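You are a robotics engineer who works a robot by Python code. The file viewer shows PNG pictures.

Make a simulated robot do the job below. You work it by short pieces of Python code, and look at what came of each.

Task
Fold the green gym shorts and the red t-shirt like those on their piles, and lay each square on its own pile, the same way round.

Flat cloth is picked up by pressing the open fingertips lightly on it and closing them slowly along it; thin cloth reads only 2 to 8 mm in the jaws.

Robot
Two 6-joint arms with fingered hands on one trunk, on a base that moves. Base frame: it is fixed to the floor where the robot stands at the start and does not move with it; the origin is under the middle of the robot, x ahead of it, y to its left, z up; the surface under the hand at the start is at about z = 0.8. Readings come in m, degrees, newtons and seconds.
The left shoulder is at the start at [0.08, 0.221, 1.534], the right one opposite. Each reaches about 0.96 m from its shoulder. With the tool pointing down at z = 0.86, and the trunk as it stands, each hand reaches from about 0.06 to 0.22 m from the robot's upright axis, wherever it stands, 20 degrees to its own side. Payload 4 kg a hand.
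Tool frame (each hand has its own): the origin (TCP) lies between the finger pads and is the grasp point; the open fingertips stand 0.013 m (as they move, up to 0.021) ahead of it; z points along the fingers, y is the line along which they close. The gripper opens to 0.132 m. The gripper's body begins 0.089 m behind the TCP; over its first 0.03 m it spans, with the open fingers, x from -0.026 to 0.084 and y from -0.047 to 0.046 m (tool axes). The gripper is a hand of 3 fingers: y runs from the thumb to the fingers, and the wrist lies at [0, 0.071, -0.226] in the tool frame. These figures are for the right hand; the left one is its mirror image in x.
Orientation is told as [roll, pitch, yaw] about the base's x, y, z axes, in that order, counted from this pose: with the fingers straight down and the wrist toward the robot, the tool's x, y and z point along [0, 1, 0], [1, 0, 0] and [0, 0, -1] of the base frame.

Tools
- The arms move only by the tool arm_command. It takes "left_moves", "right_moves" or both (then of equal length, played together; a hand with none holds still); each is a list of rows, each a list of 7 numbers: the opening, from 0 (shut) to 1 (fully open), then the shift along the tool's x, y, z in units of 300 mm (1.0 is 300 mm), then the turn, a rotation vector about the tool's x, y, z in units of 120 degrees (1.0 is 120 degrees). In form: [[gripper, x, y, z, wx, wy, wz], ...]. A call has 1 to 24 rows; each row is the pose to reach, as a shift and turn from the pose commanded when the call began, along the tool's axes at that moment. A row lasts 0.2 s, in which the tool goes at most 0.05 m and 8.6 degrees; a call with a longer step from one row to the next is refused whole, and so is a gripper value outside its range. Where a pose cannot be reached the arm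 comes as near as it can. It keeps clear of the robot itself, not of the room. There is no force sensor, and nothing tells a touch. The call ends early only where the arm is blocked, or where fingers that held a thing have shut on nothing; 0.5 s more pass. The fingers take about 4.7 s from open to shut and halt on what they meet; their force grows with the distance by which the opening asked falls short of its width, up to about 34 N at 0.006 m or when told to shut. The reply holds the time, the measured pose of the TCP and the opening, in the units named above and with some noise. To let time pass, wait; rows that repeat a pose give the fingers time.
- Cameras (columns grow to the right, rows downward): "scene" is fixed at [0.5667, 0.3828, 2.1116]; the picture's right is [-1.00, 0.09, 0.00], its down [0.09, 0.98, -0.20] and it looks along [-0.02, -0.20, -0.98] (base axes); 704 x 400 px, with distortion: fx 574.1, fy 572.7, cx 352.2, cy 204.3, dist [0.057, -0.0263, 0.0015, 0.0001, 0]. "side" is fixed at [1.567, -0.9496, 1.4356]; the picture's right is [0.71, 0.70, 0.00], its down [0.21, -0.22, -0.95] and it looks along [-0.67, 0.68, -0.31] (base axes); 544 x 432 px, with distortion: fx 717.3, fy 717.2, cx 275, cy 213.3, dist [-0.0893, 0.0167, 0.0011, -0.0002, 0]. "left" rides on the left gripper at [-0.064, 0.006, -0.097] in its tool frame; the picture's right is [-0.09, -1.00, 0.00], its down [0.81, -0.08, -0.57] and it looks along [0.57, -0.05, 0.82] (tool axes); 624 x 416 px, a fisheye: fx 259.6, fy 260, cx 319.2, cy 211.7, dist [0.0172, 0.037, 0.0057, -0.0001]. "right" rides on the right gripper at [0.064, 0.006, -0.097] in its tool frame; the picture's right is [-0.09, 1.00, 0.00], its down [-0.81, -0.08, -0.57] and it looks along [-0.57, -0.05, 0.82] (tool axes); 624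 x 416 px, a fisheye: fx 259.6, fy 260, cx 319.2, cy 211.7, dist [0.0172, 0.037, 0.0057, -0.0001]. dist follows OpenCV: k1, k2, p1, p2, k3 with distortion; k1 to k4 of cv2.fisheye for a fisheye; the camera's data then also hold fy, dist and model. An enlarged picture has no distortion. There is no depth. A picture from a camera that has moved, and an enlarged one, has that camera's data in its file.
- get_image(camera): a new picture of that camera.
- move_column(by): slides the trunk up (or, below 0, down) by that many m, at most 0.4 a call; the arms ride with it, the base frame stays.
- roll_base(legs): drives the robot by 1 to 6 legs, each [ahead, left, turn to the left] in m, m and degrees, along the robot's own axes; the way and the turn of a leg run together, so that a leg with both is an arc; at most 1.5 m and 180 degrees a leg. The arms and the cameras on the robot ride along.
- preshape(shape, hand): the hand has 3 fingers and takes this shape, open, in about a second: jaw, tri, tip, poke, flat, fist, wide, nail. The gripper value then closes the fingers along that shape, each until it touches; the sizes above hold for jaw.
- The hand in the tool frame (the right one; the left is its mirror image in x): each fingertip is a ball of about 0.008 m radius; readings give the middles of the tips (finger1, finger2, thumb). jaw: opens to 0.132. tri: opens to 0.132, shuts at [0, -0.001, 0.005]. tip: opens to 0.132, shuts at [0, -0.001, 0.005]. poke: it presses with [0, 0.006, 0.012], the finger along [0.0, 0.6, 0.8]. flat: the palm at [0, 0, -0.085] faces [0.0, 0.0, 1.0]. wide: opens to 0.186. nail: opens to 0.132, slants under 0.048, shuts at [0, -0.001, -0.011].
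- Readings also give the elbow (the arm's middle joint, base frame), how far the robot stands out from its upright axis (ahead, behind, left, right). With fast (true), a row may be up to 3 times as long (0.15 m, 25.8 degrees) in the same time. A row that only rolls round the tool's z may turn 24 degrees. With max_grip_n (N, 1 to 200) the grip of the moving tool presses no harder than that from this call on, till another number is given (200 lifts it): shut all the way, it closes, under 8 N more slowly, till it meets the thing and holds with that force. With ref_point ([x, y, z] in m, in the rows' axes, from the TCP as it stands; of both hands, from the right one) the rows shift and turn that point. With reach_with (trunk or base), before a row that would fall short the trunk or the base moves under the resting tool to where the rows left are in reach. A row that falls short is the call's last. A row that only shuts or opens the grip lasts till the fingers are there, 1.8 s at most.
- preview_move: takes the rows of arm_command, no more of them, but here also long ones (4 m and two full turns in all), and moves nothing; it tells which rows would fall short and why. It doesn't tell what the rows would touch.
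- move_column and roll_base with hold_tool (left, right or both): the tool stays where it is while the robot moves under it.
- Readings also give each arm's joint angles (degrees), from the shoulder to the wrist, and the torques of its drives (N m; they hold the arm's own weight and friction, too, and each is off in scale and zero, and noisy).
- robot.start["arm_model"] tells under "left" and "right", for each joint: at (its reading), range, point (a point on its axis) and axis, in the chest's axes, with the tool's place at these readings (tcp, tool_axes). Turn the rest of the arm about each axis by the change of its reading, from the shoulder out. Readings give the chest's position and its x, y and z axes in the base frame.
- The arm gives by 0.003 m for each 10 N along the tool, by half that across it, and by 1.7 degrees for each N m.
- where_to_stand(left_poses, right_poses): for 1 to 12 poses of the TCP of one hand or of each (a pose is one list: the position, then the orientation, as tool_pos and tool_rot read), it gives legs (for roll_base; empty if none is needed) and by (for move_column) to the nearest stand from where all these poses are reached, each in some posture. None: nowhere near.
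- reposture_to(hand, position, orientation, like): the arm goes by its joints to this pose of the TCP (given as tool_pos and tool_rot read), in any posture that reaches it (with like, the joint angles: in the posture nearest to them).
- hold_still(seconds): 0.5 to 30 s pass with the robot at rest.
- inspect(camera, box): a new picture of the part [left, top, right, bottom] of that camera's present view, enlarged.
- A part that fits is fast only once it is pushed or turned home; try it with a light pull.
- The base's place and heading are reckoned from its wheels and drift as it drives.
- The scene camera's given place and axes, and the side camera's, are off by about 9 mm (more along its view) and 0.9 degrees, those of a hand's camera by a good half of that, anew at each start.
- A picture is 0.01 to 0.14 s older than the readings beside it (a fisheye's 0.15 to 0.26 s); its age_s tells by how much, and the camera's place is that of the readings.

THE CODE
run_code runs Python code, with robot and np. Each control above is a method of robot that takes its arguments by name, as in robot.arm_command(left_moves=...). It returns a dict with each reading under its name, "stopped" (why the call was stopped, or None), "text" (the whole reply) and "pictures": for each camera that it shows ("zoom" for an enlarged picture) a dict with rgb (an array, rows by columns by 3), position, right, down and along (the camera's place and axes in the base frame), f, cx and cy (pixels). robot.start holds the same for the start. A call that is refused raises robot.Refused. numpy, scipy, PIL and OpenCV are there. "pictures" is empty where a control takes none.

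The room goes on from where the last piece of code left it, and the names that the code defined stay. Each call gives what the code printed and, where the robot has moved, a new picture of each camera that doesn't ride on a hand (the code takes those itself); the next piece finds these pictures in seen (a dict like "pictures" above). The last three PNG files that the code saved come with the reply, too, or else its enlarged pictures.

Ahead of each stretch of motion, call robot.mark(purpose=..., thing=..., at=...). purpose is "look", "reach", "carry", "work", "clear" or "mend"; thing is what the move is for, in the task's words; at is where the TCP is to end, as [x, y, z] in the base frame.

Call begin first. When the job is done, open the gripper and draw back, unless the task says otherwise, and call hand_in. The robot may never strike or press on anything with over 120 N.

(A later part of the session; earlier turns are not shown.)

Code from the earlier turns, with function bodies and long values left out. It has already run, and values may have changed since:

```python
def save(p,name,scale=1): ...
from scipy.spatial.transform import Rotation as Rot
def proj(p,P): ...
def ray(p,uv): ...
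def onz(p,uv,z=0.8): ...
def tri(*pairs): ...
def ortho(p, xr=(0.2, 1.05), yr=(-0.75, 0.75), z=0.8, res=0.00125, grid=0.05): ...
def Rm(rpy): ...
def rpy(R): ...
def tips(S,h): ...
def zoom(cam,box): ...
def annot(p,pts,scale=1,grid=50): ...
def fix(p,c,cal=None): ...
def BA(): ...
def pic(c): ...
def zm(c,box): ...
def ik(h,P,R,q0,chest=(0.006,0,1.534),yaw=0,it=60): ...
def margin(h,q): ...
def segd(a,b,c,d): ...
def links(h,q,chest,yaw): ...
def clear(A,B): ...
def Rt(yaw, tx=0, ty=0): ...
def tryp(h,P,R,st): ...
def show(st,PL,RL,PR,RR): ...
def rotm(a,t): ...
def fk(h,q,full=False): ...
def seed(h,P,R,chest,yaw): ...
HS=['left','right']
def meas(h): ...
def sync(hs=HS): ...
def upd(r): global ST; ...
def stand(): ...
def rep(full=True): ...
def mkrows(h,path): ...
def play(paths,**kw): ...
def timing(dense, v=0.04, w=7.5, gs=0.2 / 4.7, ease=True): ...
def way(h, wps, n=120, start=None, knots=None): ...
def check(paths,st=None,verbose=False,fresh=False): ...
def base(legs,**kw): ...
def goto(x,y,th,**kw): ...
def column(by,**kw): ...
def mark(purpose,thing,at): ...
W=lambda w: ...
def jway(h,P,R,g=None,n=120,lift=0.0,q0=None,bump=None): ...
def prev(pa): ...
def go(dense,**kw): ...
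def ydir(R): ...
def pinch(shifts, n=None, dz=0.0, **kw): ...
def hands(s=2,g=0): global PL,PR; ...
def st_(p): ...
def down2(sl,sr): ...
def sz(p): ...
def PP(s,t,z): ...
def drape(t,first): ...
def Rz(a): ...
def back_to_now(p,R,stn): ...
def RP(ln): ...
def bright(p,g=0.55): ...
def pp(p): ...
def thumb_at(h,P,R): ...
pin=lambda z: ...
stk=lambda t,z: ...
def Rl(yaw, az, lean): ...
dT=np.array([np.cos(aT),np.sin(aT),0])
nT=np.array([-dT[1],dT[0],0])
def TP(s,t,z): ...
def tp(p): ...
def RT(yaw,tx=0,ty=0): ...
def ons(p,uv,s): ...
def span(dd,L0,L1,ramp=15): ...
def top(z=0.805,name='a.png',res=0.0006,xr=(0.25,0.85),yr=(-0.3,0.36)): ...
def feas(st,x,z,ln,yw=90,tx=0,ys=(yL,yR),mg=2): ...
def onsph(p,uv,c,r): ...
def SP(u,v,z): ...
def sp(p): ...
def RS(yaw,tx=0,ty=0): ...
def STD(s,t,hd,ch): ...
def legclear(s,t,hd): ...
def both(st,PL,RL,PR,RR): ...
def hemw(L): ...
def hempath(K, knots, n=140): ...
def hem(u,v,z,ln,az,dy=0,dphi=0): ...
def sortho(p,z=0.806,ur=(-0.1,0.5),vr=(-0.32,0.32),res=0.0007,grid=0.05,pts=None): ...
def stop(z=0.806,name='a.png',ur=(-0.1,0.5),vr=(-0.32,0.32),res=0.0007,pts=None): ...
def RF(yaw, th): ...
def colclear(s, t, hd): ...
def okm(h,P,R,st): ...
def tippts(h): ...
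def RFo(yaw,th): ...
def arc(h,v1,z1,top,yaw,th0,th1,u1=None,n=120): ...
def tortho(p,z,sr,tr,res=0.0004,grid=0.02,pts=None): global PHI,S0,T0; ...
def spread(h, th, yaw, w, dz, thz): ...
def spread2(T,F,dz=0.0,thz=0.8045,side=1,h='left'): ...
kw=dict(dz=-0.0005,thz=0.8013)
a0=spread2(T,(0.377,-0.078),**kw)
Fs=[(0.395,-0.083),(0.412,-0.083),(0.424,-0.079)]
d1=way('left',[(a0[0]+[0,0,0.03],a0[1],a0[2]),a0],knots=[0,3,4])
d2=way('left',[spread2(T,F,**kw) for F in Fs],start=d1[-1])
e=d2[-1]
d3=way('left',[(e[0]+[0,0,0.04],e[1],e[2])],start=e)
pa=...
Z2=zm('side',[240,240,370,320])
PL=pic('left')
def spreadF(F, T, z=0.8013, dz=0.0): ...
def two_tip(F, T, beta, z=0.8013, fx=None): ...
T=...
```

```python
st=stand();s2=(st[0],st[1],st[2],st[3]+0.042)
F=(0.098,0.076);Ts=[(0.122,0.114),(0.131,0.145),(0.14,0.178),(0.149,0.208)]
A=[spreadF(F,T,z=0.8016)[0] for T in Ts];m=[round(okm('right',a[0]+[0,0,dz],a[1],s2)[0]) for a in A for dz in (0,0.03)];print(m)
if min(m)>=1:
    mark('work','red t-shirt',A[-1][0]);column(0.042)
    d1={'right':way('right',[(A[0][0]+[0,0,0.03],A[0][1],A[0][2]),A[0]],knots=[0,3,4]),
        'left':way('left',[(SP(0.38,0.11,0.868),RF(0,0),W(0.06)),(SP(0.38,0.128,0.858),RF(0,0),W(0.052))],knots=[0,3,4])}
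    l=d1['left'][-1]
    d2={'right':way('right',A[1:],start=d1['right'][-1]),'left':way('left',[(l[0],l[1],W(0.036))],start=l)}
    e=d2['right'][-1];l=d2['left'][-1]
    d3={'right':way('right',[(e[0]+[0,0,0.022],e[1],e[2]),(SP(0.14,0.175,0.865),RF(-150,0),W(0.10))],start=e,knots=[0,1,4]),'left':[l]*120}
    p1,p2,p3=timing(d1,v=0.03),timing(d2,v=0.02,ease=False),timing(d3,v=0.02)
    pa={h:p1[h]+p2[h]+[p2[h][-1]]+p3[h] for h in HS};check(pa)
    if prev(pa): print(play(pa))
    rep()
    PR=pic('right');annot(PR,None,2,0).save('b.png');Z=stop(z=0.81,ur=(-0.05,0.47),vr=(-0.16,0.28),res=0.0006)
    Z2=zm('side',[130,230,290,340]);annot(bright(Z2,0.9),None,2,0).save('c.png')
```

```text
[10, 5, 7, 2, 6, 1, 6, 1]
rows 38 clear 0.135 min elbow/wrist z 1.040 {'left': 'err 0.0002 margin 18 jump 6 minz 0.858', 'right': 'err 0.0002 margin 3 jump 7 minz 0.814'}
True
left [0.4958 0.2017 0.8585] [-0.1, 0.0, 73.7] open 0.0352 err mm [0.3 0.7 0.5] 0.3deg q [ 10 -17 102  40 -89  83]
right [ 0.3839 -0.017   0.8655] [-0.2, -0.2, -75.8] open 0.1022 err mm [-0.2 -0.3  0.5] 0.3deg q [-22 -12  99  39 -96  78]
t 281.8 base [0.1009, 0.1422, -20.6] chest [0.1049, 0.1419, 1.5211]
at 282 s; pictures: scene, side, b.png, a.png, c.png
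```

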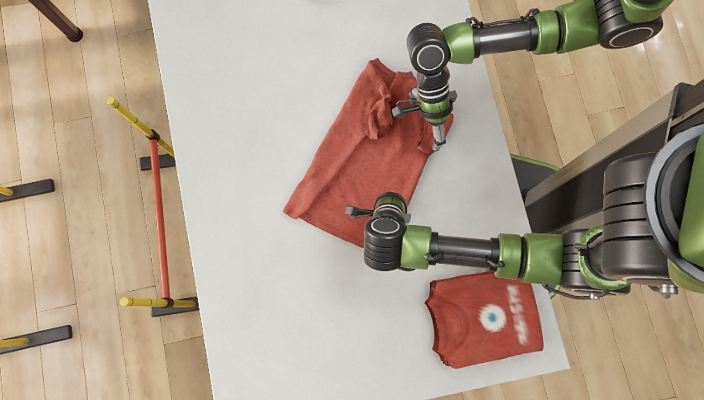

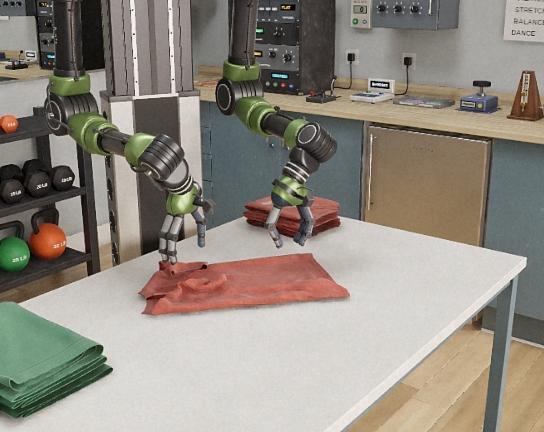

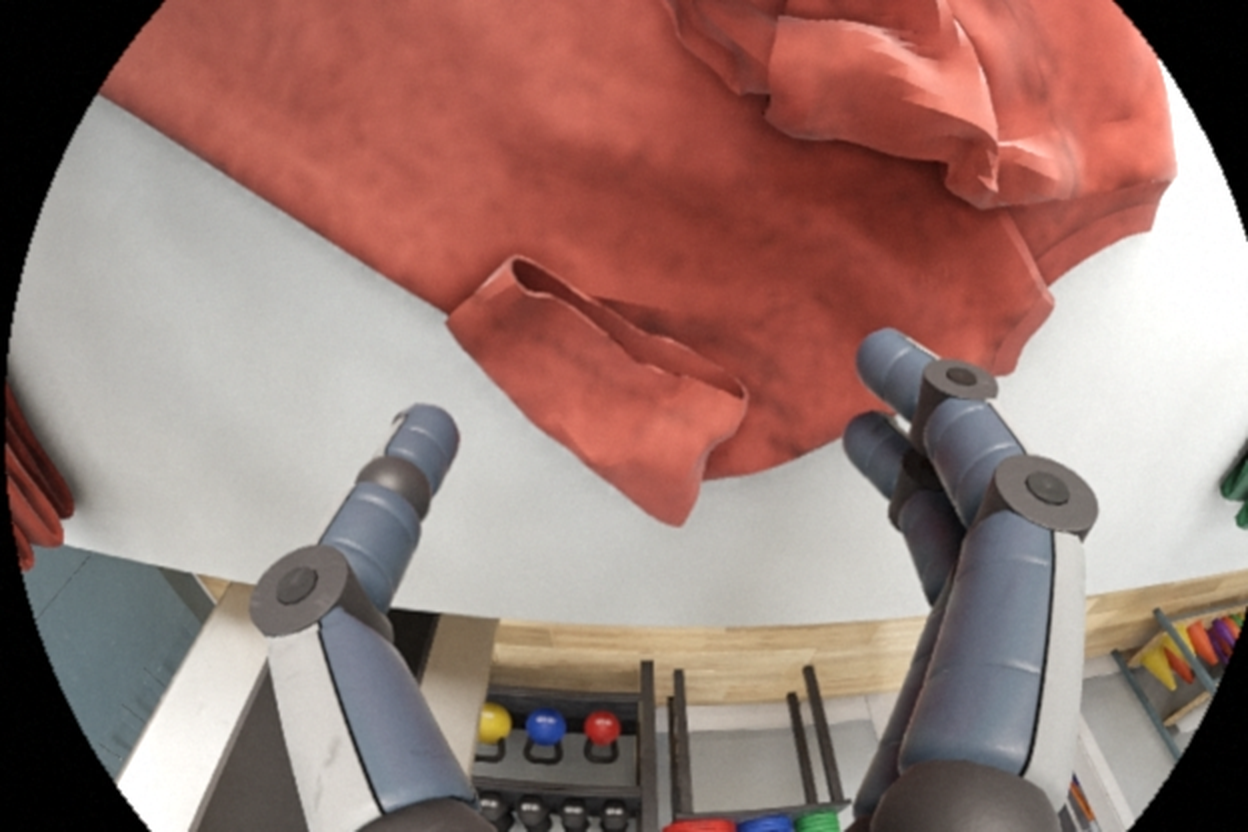

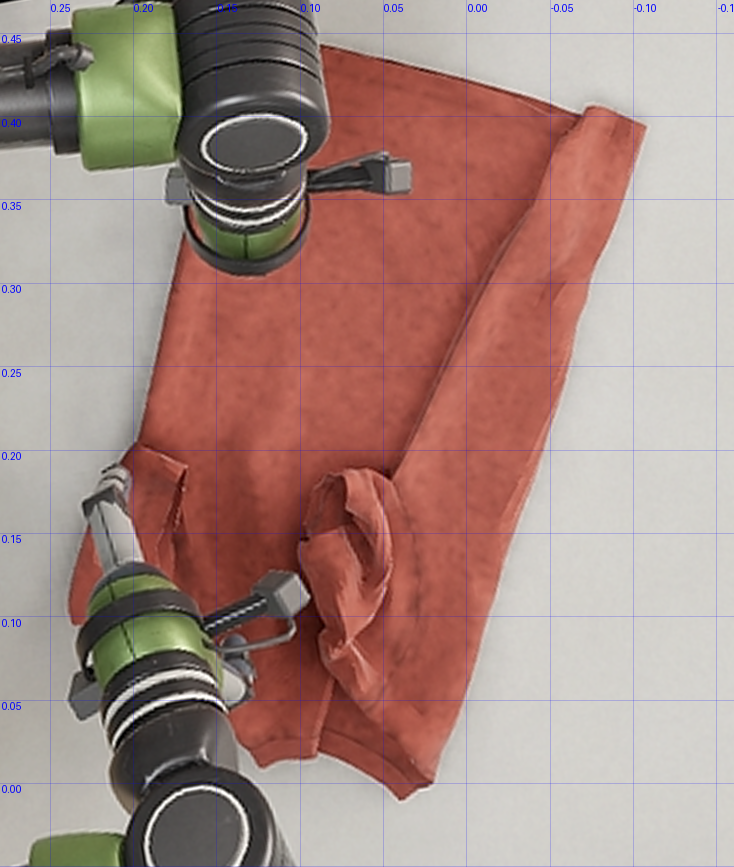

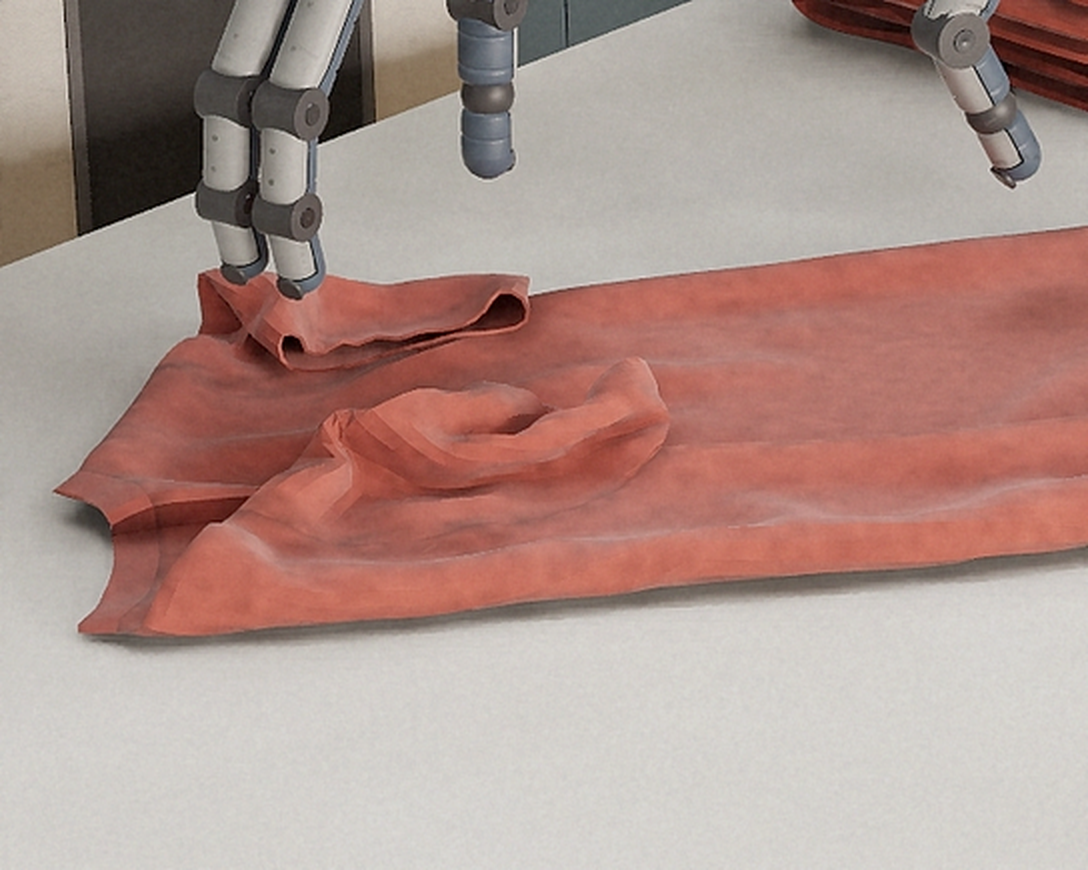

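```python
PL,PR=pic('left'),pic('right');Z2=zm('side',[135,245,235,320]);annot(bright(Z2,0.85),None,2,50).save('c.png')
Z5=zm('right',[200,100,420,280]);annot(bright(Z5,0.8),None,2,50).save('b.png')
sortho(bright(PL,0.8),0.804,ur=(0.15,0.5),vr=(-0.14,0.24),res=0.0005,grid=0.02).save('a.png')
```

```text
at 282 s; pictures: c.png, b.png, a.png
```

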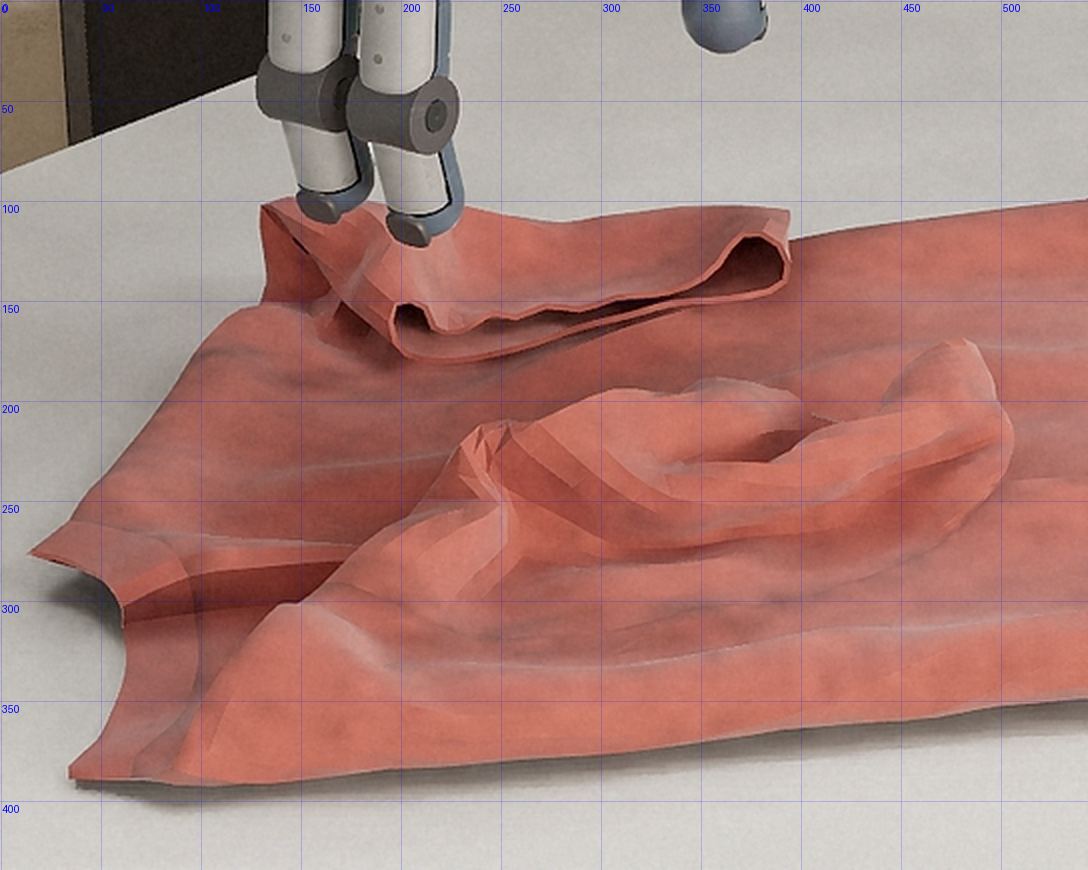

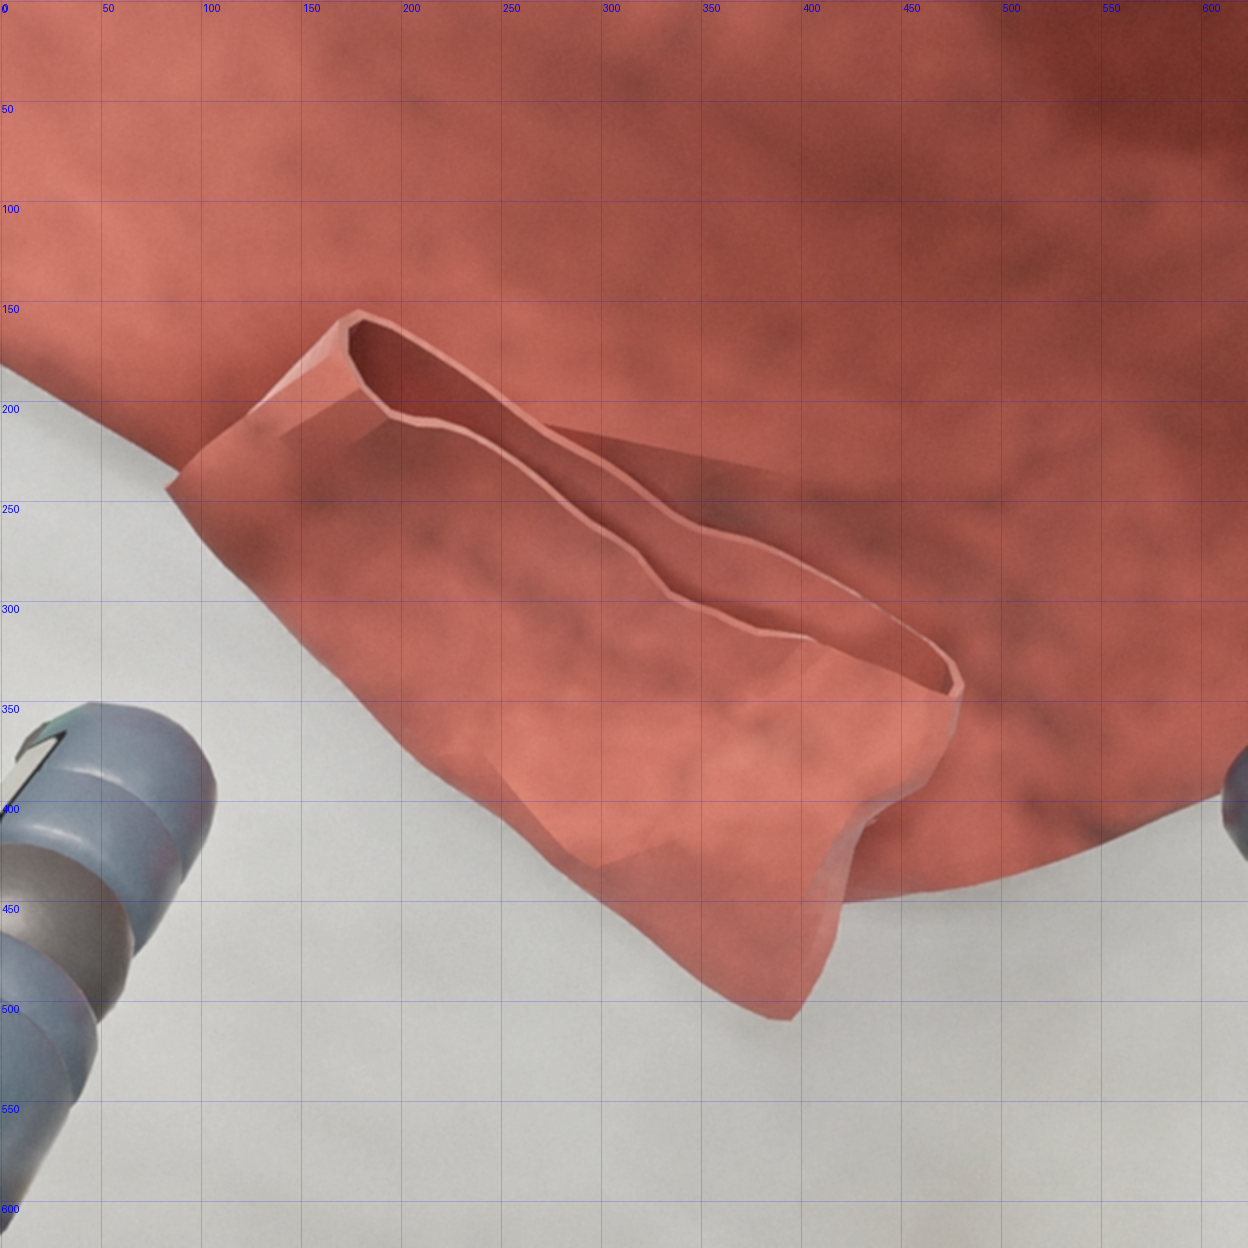

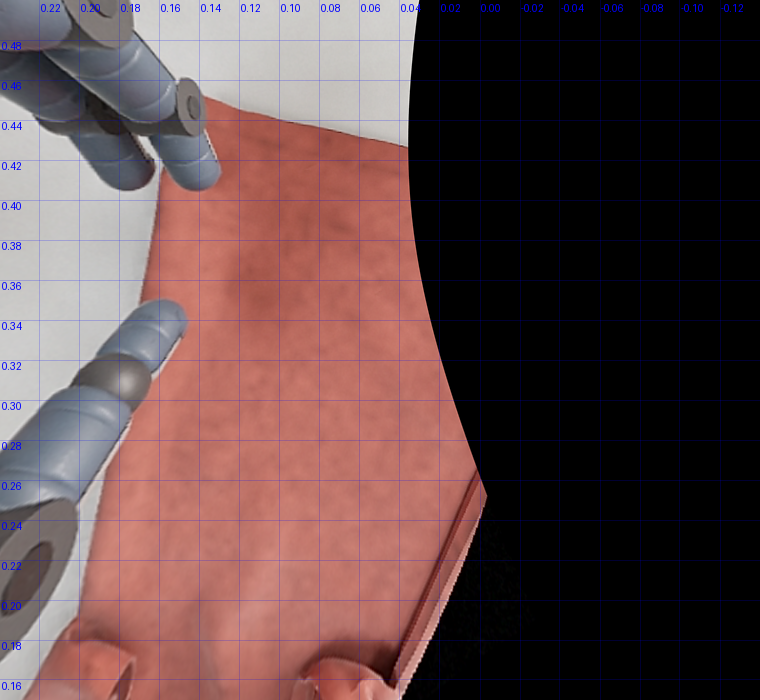

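```python
o=SP(0.003,0.077,0);S0,T0=o@dT,o@nT;PHI=57;print(S0,T0)
for nm,a,b in [('upper side',(195,163),(479,342)),('upper top',(205,151),(450,340)),('upper bottom',(212,179),(440,305)),('lower side',(393,133),(180,158)),('lower top',(378,117),(178,190)),('crease corner',(130,103),(392,509)),('crease low',(393,106),(83,243)),('mid',(285,153),(325,285))]:
    X,e=tri((Z2,a),(Z5,b));print(nm,sp(X),e)
Z=stop(z=0.81,ur=(-0.05,0.47),vr=(-0.16,0.24),res=0.0006)
sortho(bright(PR,0.8),0.815,ur=(-0.02,0.24),vr=(-0.06,0.22),res=0.0003,grid=0.02).save('b.png')
```

```text
0.4178761388359237 -0.2241951986404609
upper side [0.082 0.116 0.818] [0.0028, 0.0028]
upper top [0.088 0.12  0.82 ] [0.0014, 0.0014]
upper bottom [0.09  0.119 0.808] [0.001, 0.001]
lower side [0.166 0.12  0.817] [0.0027, 0.0027]
lower top [0.162 0.125 0.823] [0.0016, 0.0016]
crease corner [0.066 0.172 0.826] [0.0019, 0.0019]
crease low [0.175 0.152 0.816] [0.0021, 0.0021]
mid [0.122 0.129 0.811] [0.003, 0.003]
at 282 s; pictures: a.png, b.png
```

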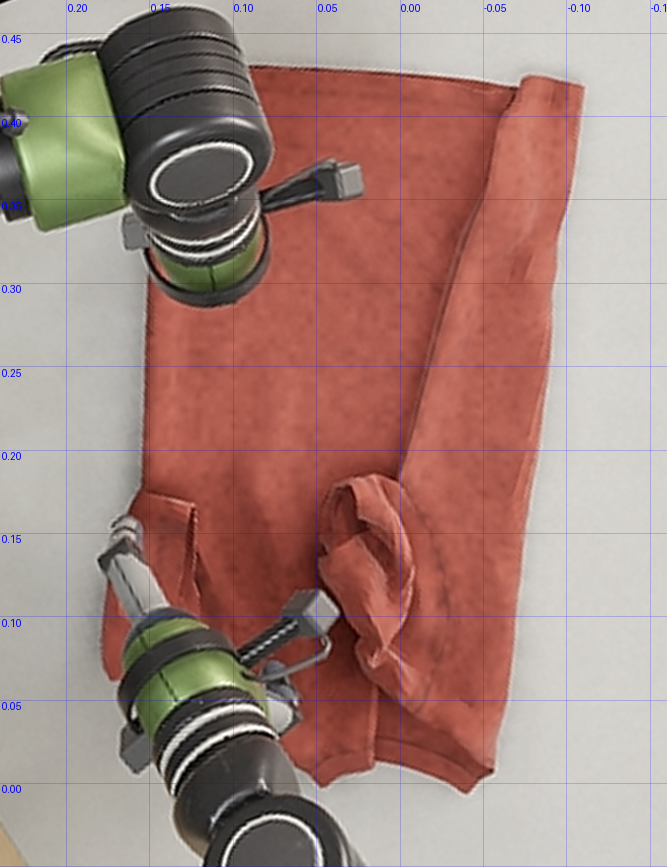

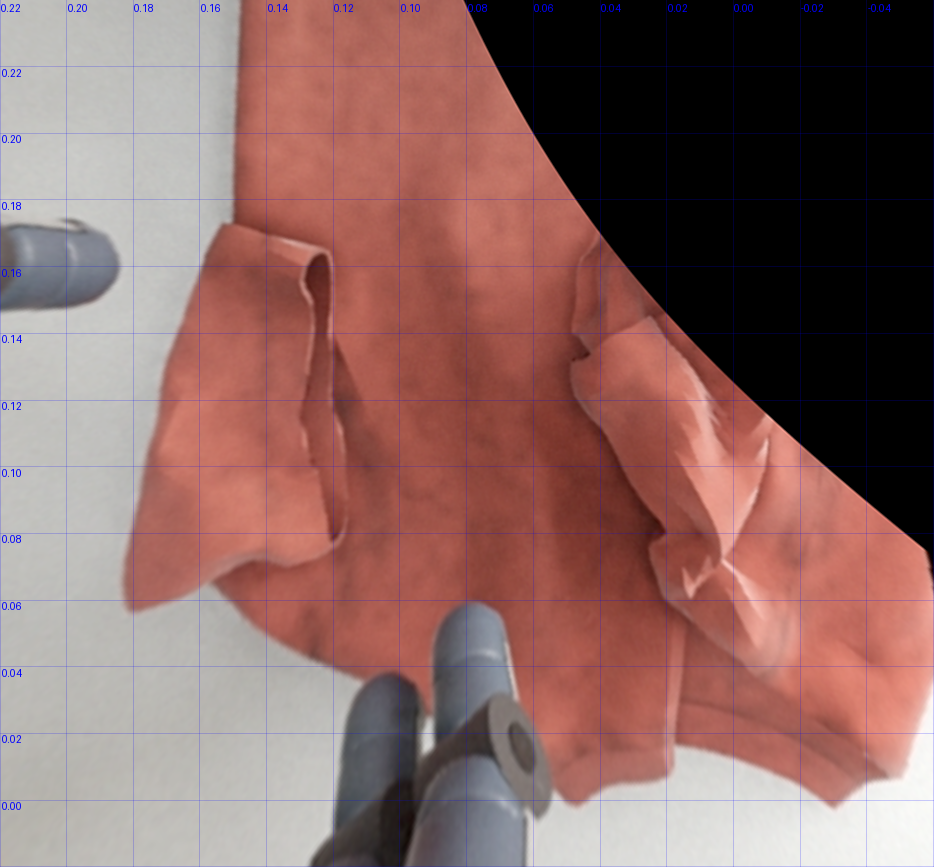

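```python
mark('reach','red t-shirt',SP(0.378,0.137,0.8137))
print([round(okm('left',SP(0.378,0.06,0.835),RF(yw,a),stand())[0]) for yw in (0,15) for a in (0,30,40,50)])
Rs=RF(-195,0);g=W(0.04)
dd={'left':way('left',[(SP(0.378,0.137,0.84),RF(0,0),W(0.034)),(SP(0.378,0.137,0.825),),(SP(0.378,0.137,0.8137),)],knots=[0,4,5.5,7]),
    'right':way('right',[(SP(0.105,0.04,0.885),RF(-175,0),W(0.07)),(SP(0.10,-0.03,0.872),Rs,W(0.05)),(SP(0.10,-0.042,0.85),Rs,g)],knots=[0,3,5.5,7])}
print(go(dd,v=0.03))
print(pinch({'left':np.zeros(3)},dz=-0.002));rep()
PL,PR=pic('left'),pic('right');annot(PL,None,2,0).save('b.png')
sortho(bright(PR,0.8),0.82,ur=(-0.02,0.24),vr=(-0.1,0.18),res=0.0003,grid=0.02,pts=tippts('right')).save('a.png')
Z2=zm('side',[135,245,255,335]);annot(bright(Z2,0.85),None,2,0).save('c.png')
```

```text
[22, 9, 10, -1, 31, 16, 15, -1]
rows 13 clear 0.138 min elbow/wrist z 1.039 {'left': 'err 0.0002 margin 19 jump 2 minz 0.814', 'right': 'err 0.0001 margin 20 jump 4 minz 0.850'}
True
True
left [0.487  0.2241 0.8134] [0.1, -0.1, 63.7] open 0.01 err mm [0.4 0.1 1.7] 0.2deg q [ 13 -15  93  37 -92  68]
right [ 0.5229 -0.1049  0.851 ] [0.4, 0.0, -131.6] open 0.0392 err mm [ 0.1 -0.2  1. ] 0.4deg q [-11   1  84  37 -66 112]
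t 288.0 base [0.1009, 0.1422, -20.6] chest [0.1054, 0.1417, 1.5211]
at 288 s; pictures: scene, side, b.png, a.png, c.png
```

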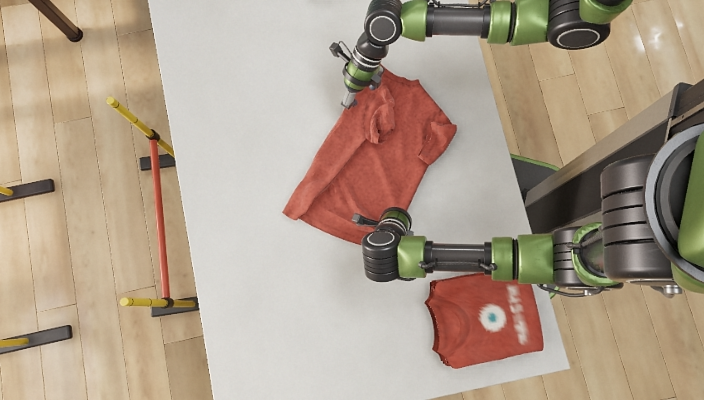

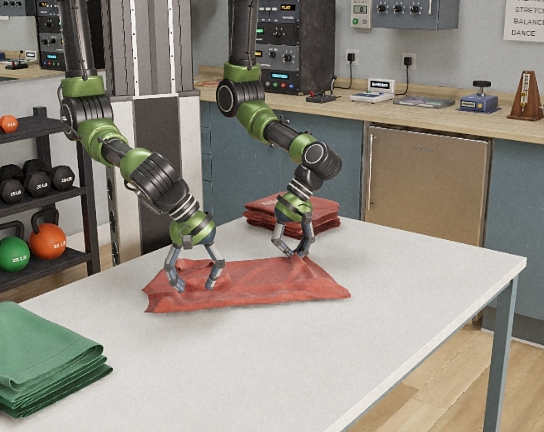

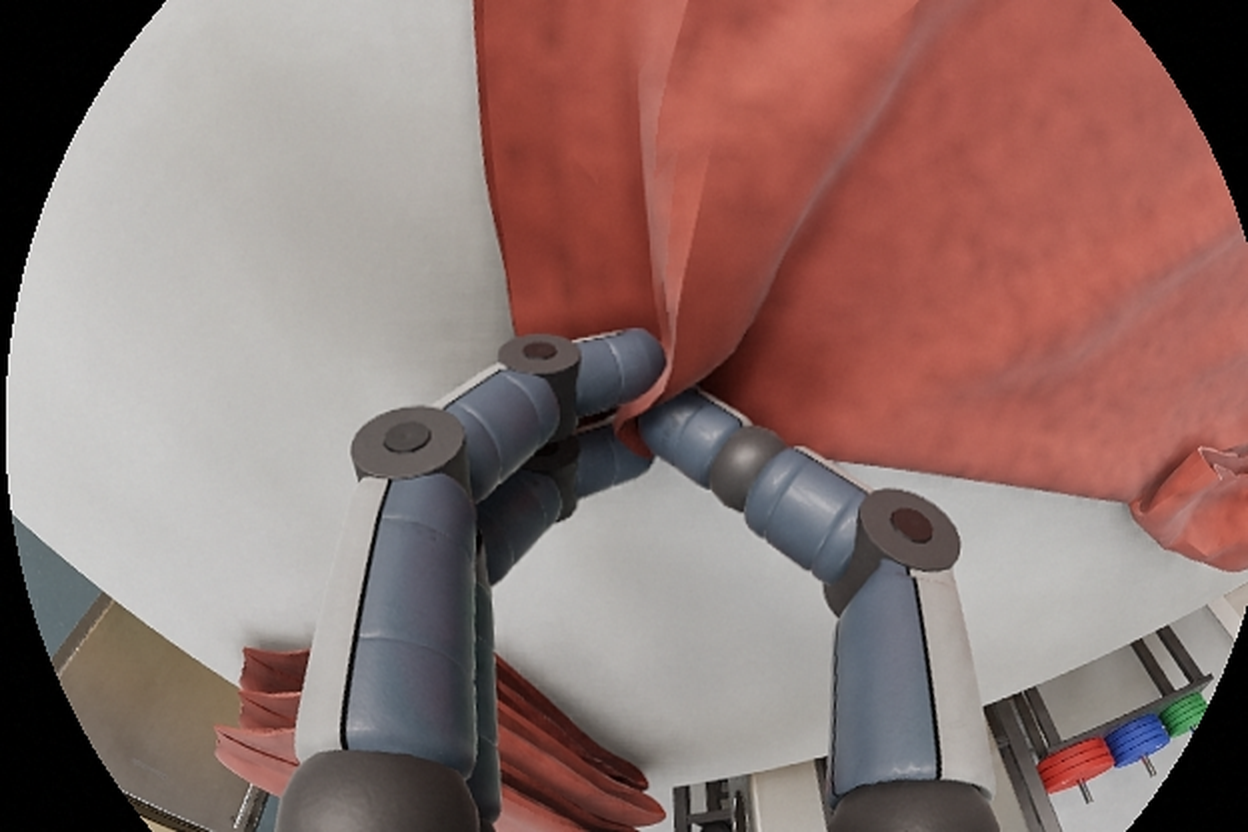

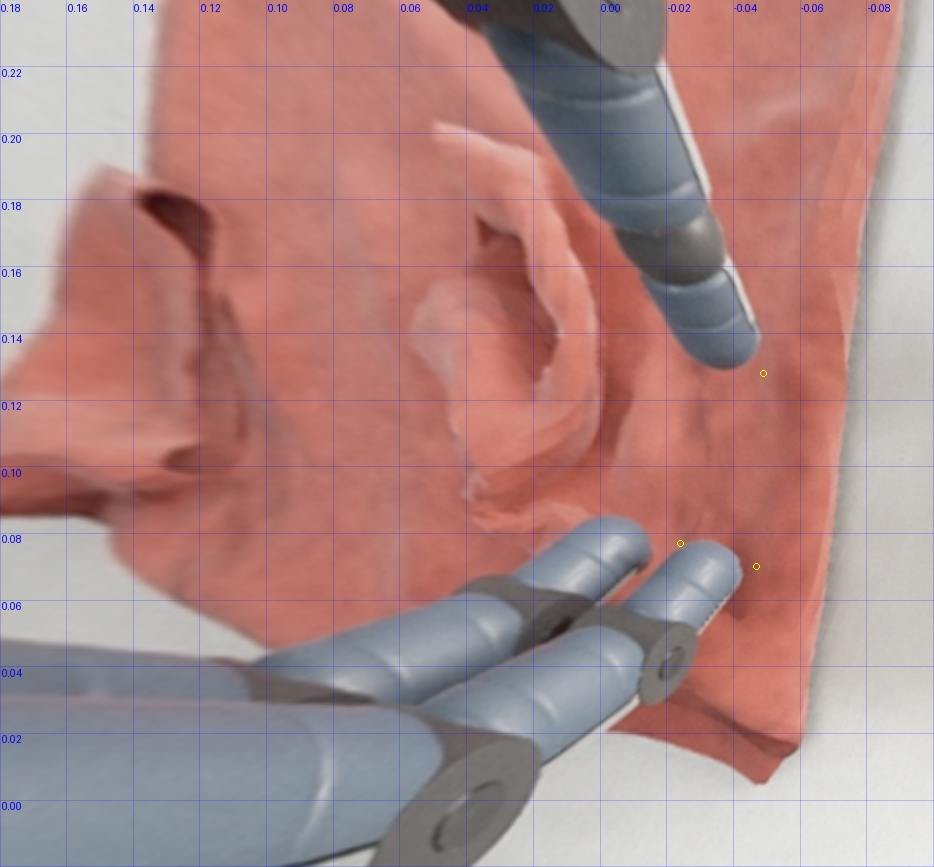

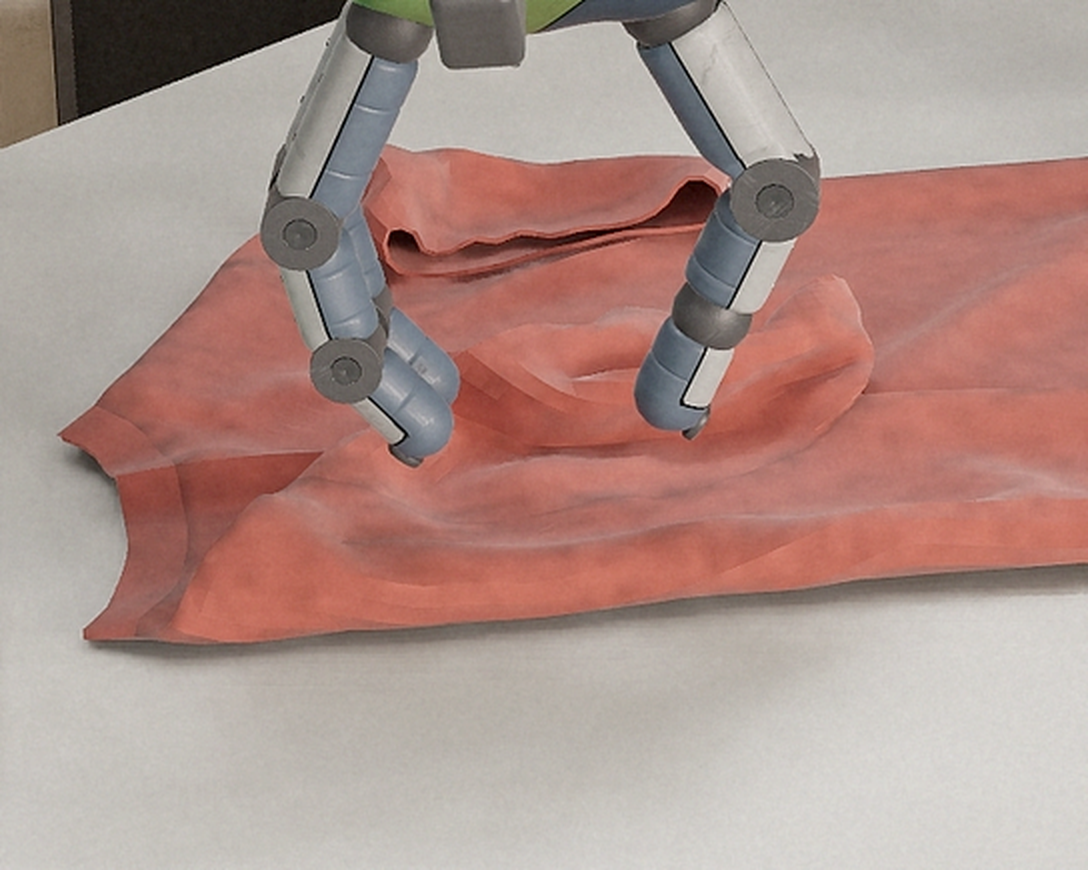

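```python
mark('mend','red t-shirt',SP(0.135,0.075,0.823))
Rs=RF(-190,0);g=W(0.036)
dd={'right':way('right',[(SP(0.122,-0.03,0.828),Rs,g),(SP(0.126,-0.005,0.827),),(SP(0.13,0.025,0.827),),(SP(0.135,0.052,0.823),),(SP(0.138,0.072,0.823),),(SP(0.13,0.09,0.85),),(SP(0.102,0.13,0.853),RF(-180,0),W(0.035))],knots=[0,1.5,2.7,4,5.2,6.2,7.5,9.5])}
print(go(dd,v=0.016));rep()
PR=pic('right');Z5=zm('right',[200,100,420,280]);annot(bright(Z5,0.8),None,2,50).save('b.png')
Z2=zm('side',[135,245,235,320]);annot(bright(Z2,0.85),None,2,50).save('c.png')
sortho(bright(PR,0.8),0.818,ur=(-0.02,0.24),vr=(-0.02,0.22),res=0.0003,grid=0.02,pts=tippts('right')).save('a.png');print(tippts('right'))
```

```text
rows 16 clear 0.140 min elbow/wrist z 1.041 {'right': 'err 0.0001 margin 44 jump 4 minz 0.823'}
True
left [0.4868 0.2241 0.8134] [0.1, -0.1, 63.7] open 0.01 err mm [0.2 0.1 1.7] 0.2deg q [ 13 -15  93  37 -92  68]
right [ 0.37   -0.0265  0.8536] [0.3, 0.2, -116.5] open 0.0356 err mm [ 0.3 -0.3  0.6] 0.4deg q [-22 -21 104  38 -67 107]
t 291.8 base [0.1009, 0.1422, -20.6] chest [0.1047, 0.1419, 1.5211]
[array([0.075, 0.118, 0.848]), array([0.076, 0.142, 0.848]), array([0.129, 0.13 , 0.849])]
at 292 s; pictures: scene, side, b.png, c.png, a.png
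```

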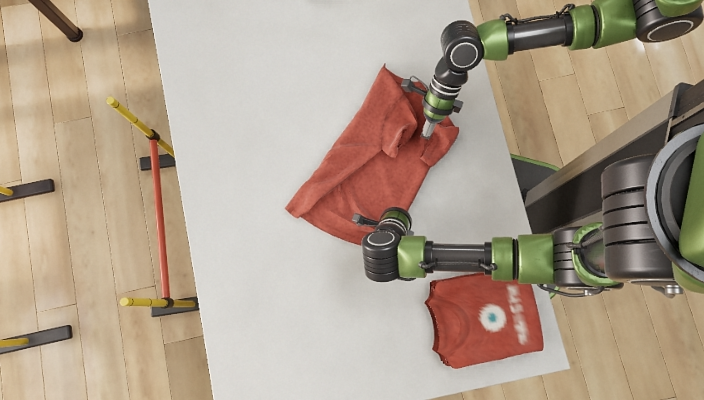

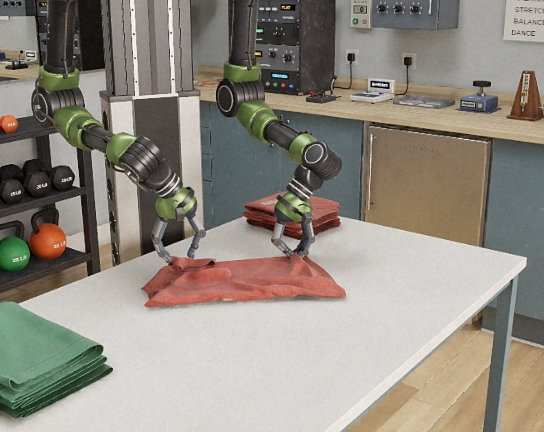

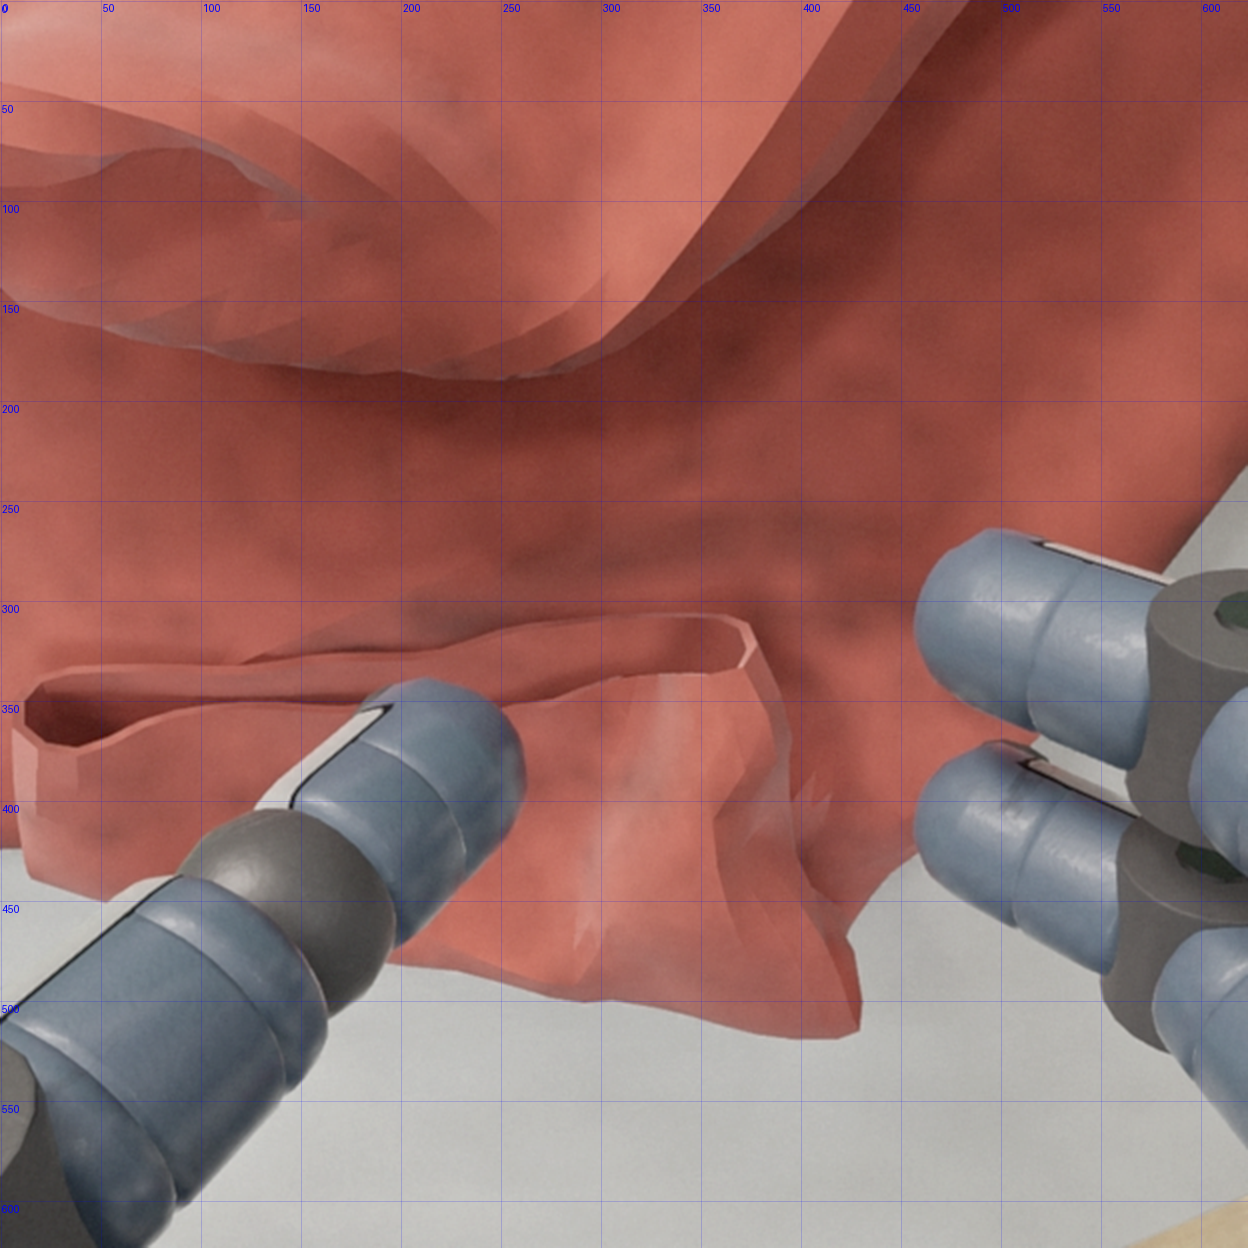

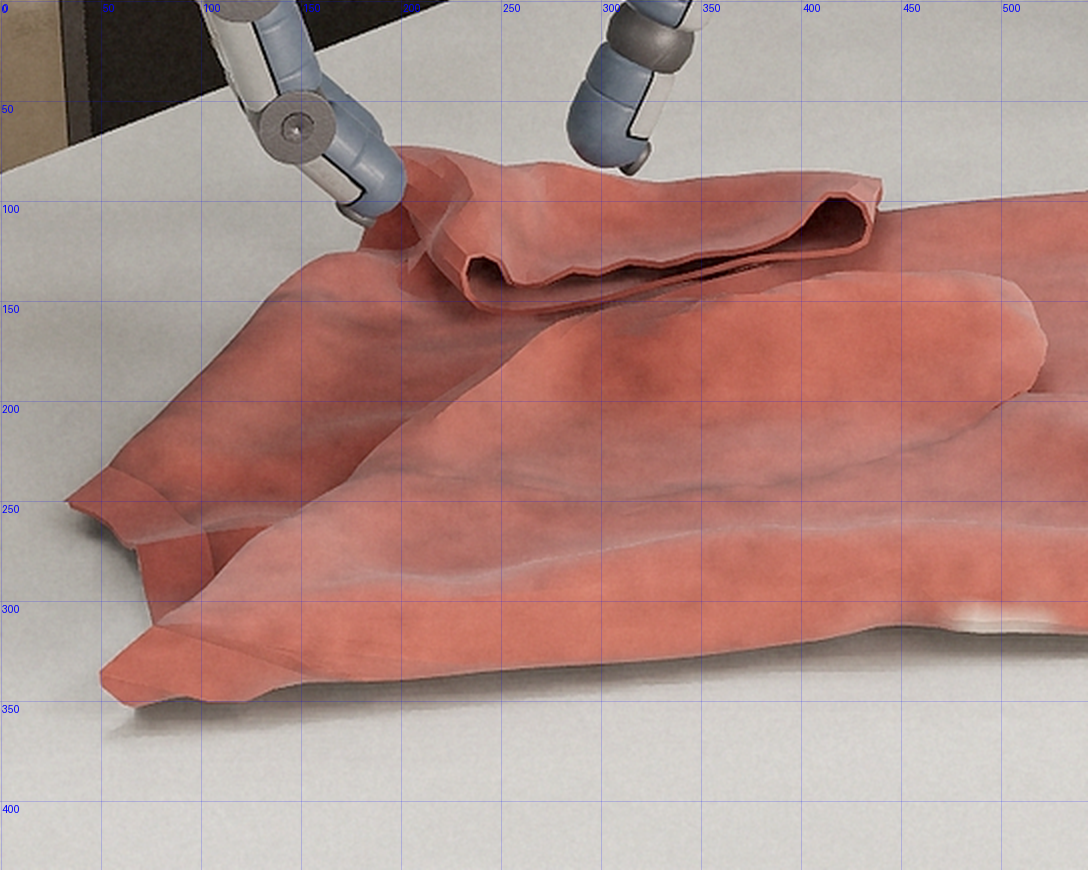

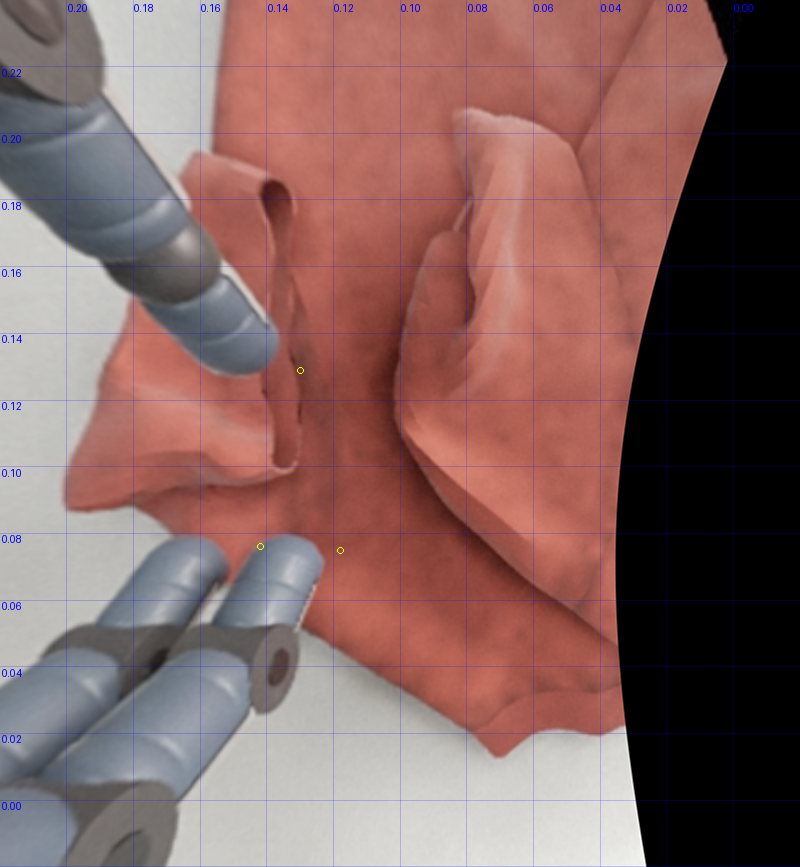

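```python
Z=stop(z=0.81,ur=(-0.05,0.47),vr=(-0.16,0.24),res=0.0005)
annot(PR,None,2,0).save('b.png');PL=pic('left');annot(PL,None,2,0).save('c.png')
```

```text
at 292 s; pictures: a.png, b.png, c.png
```

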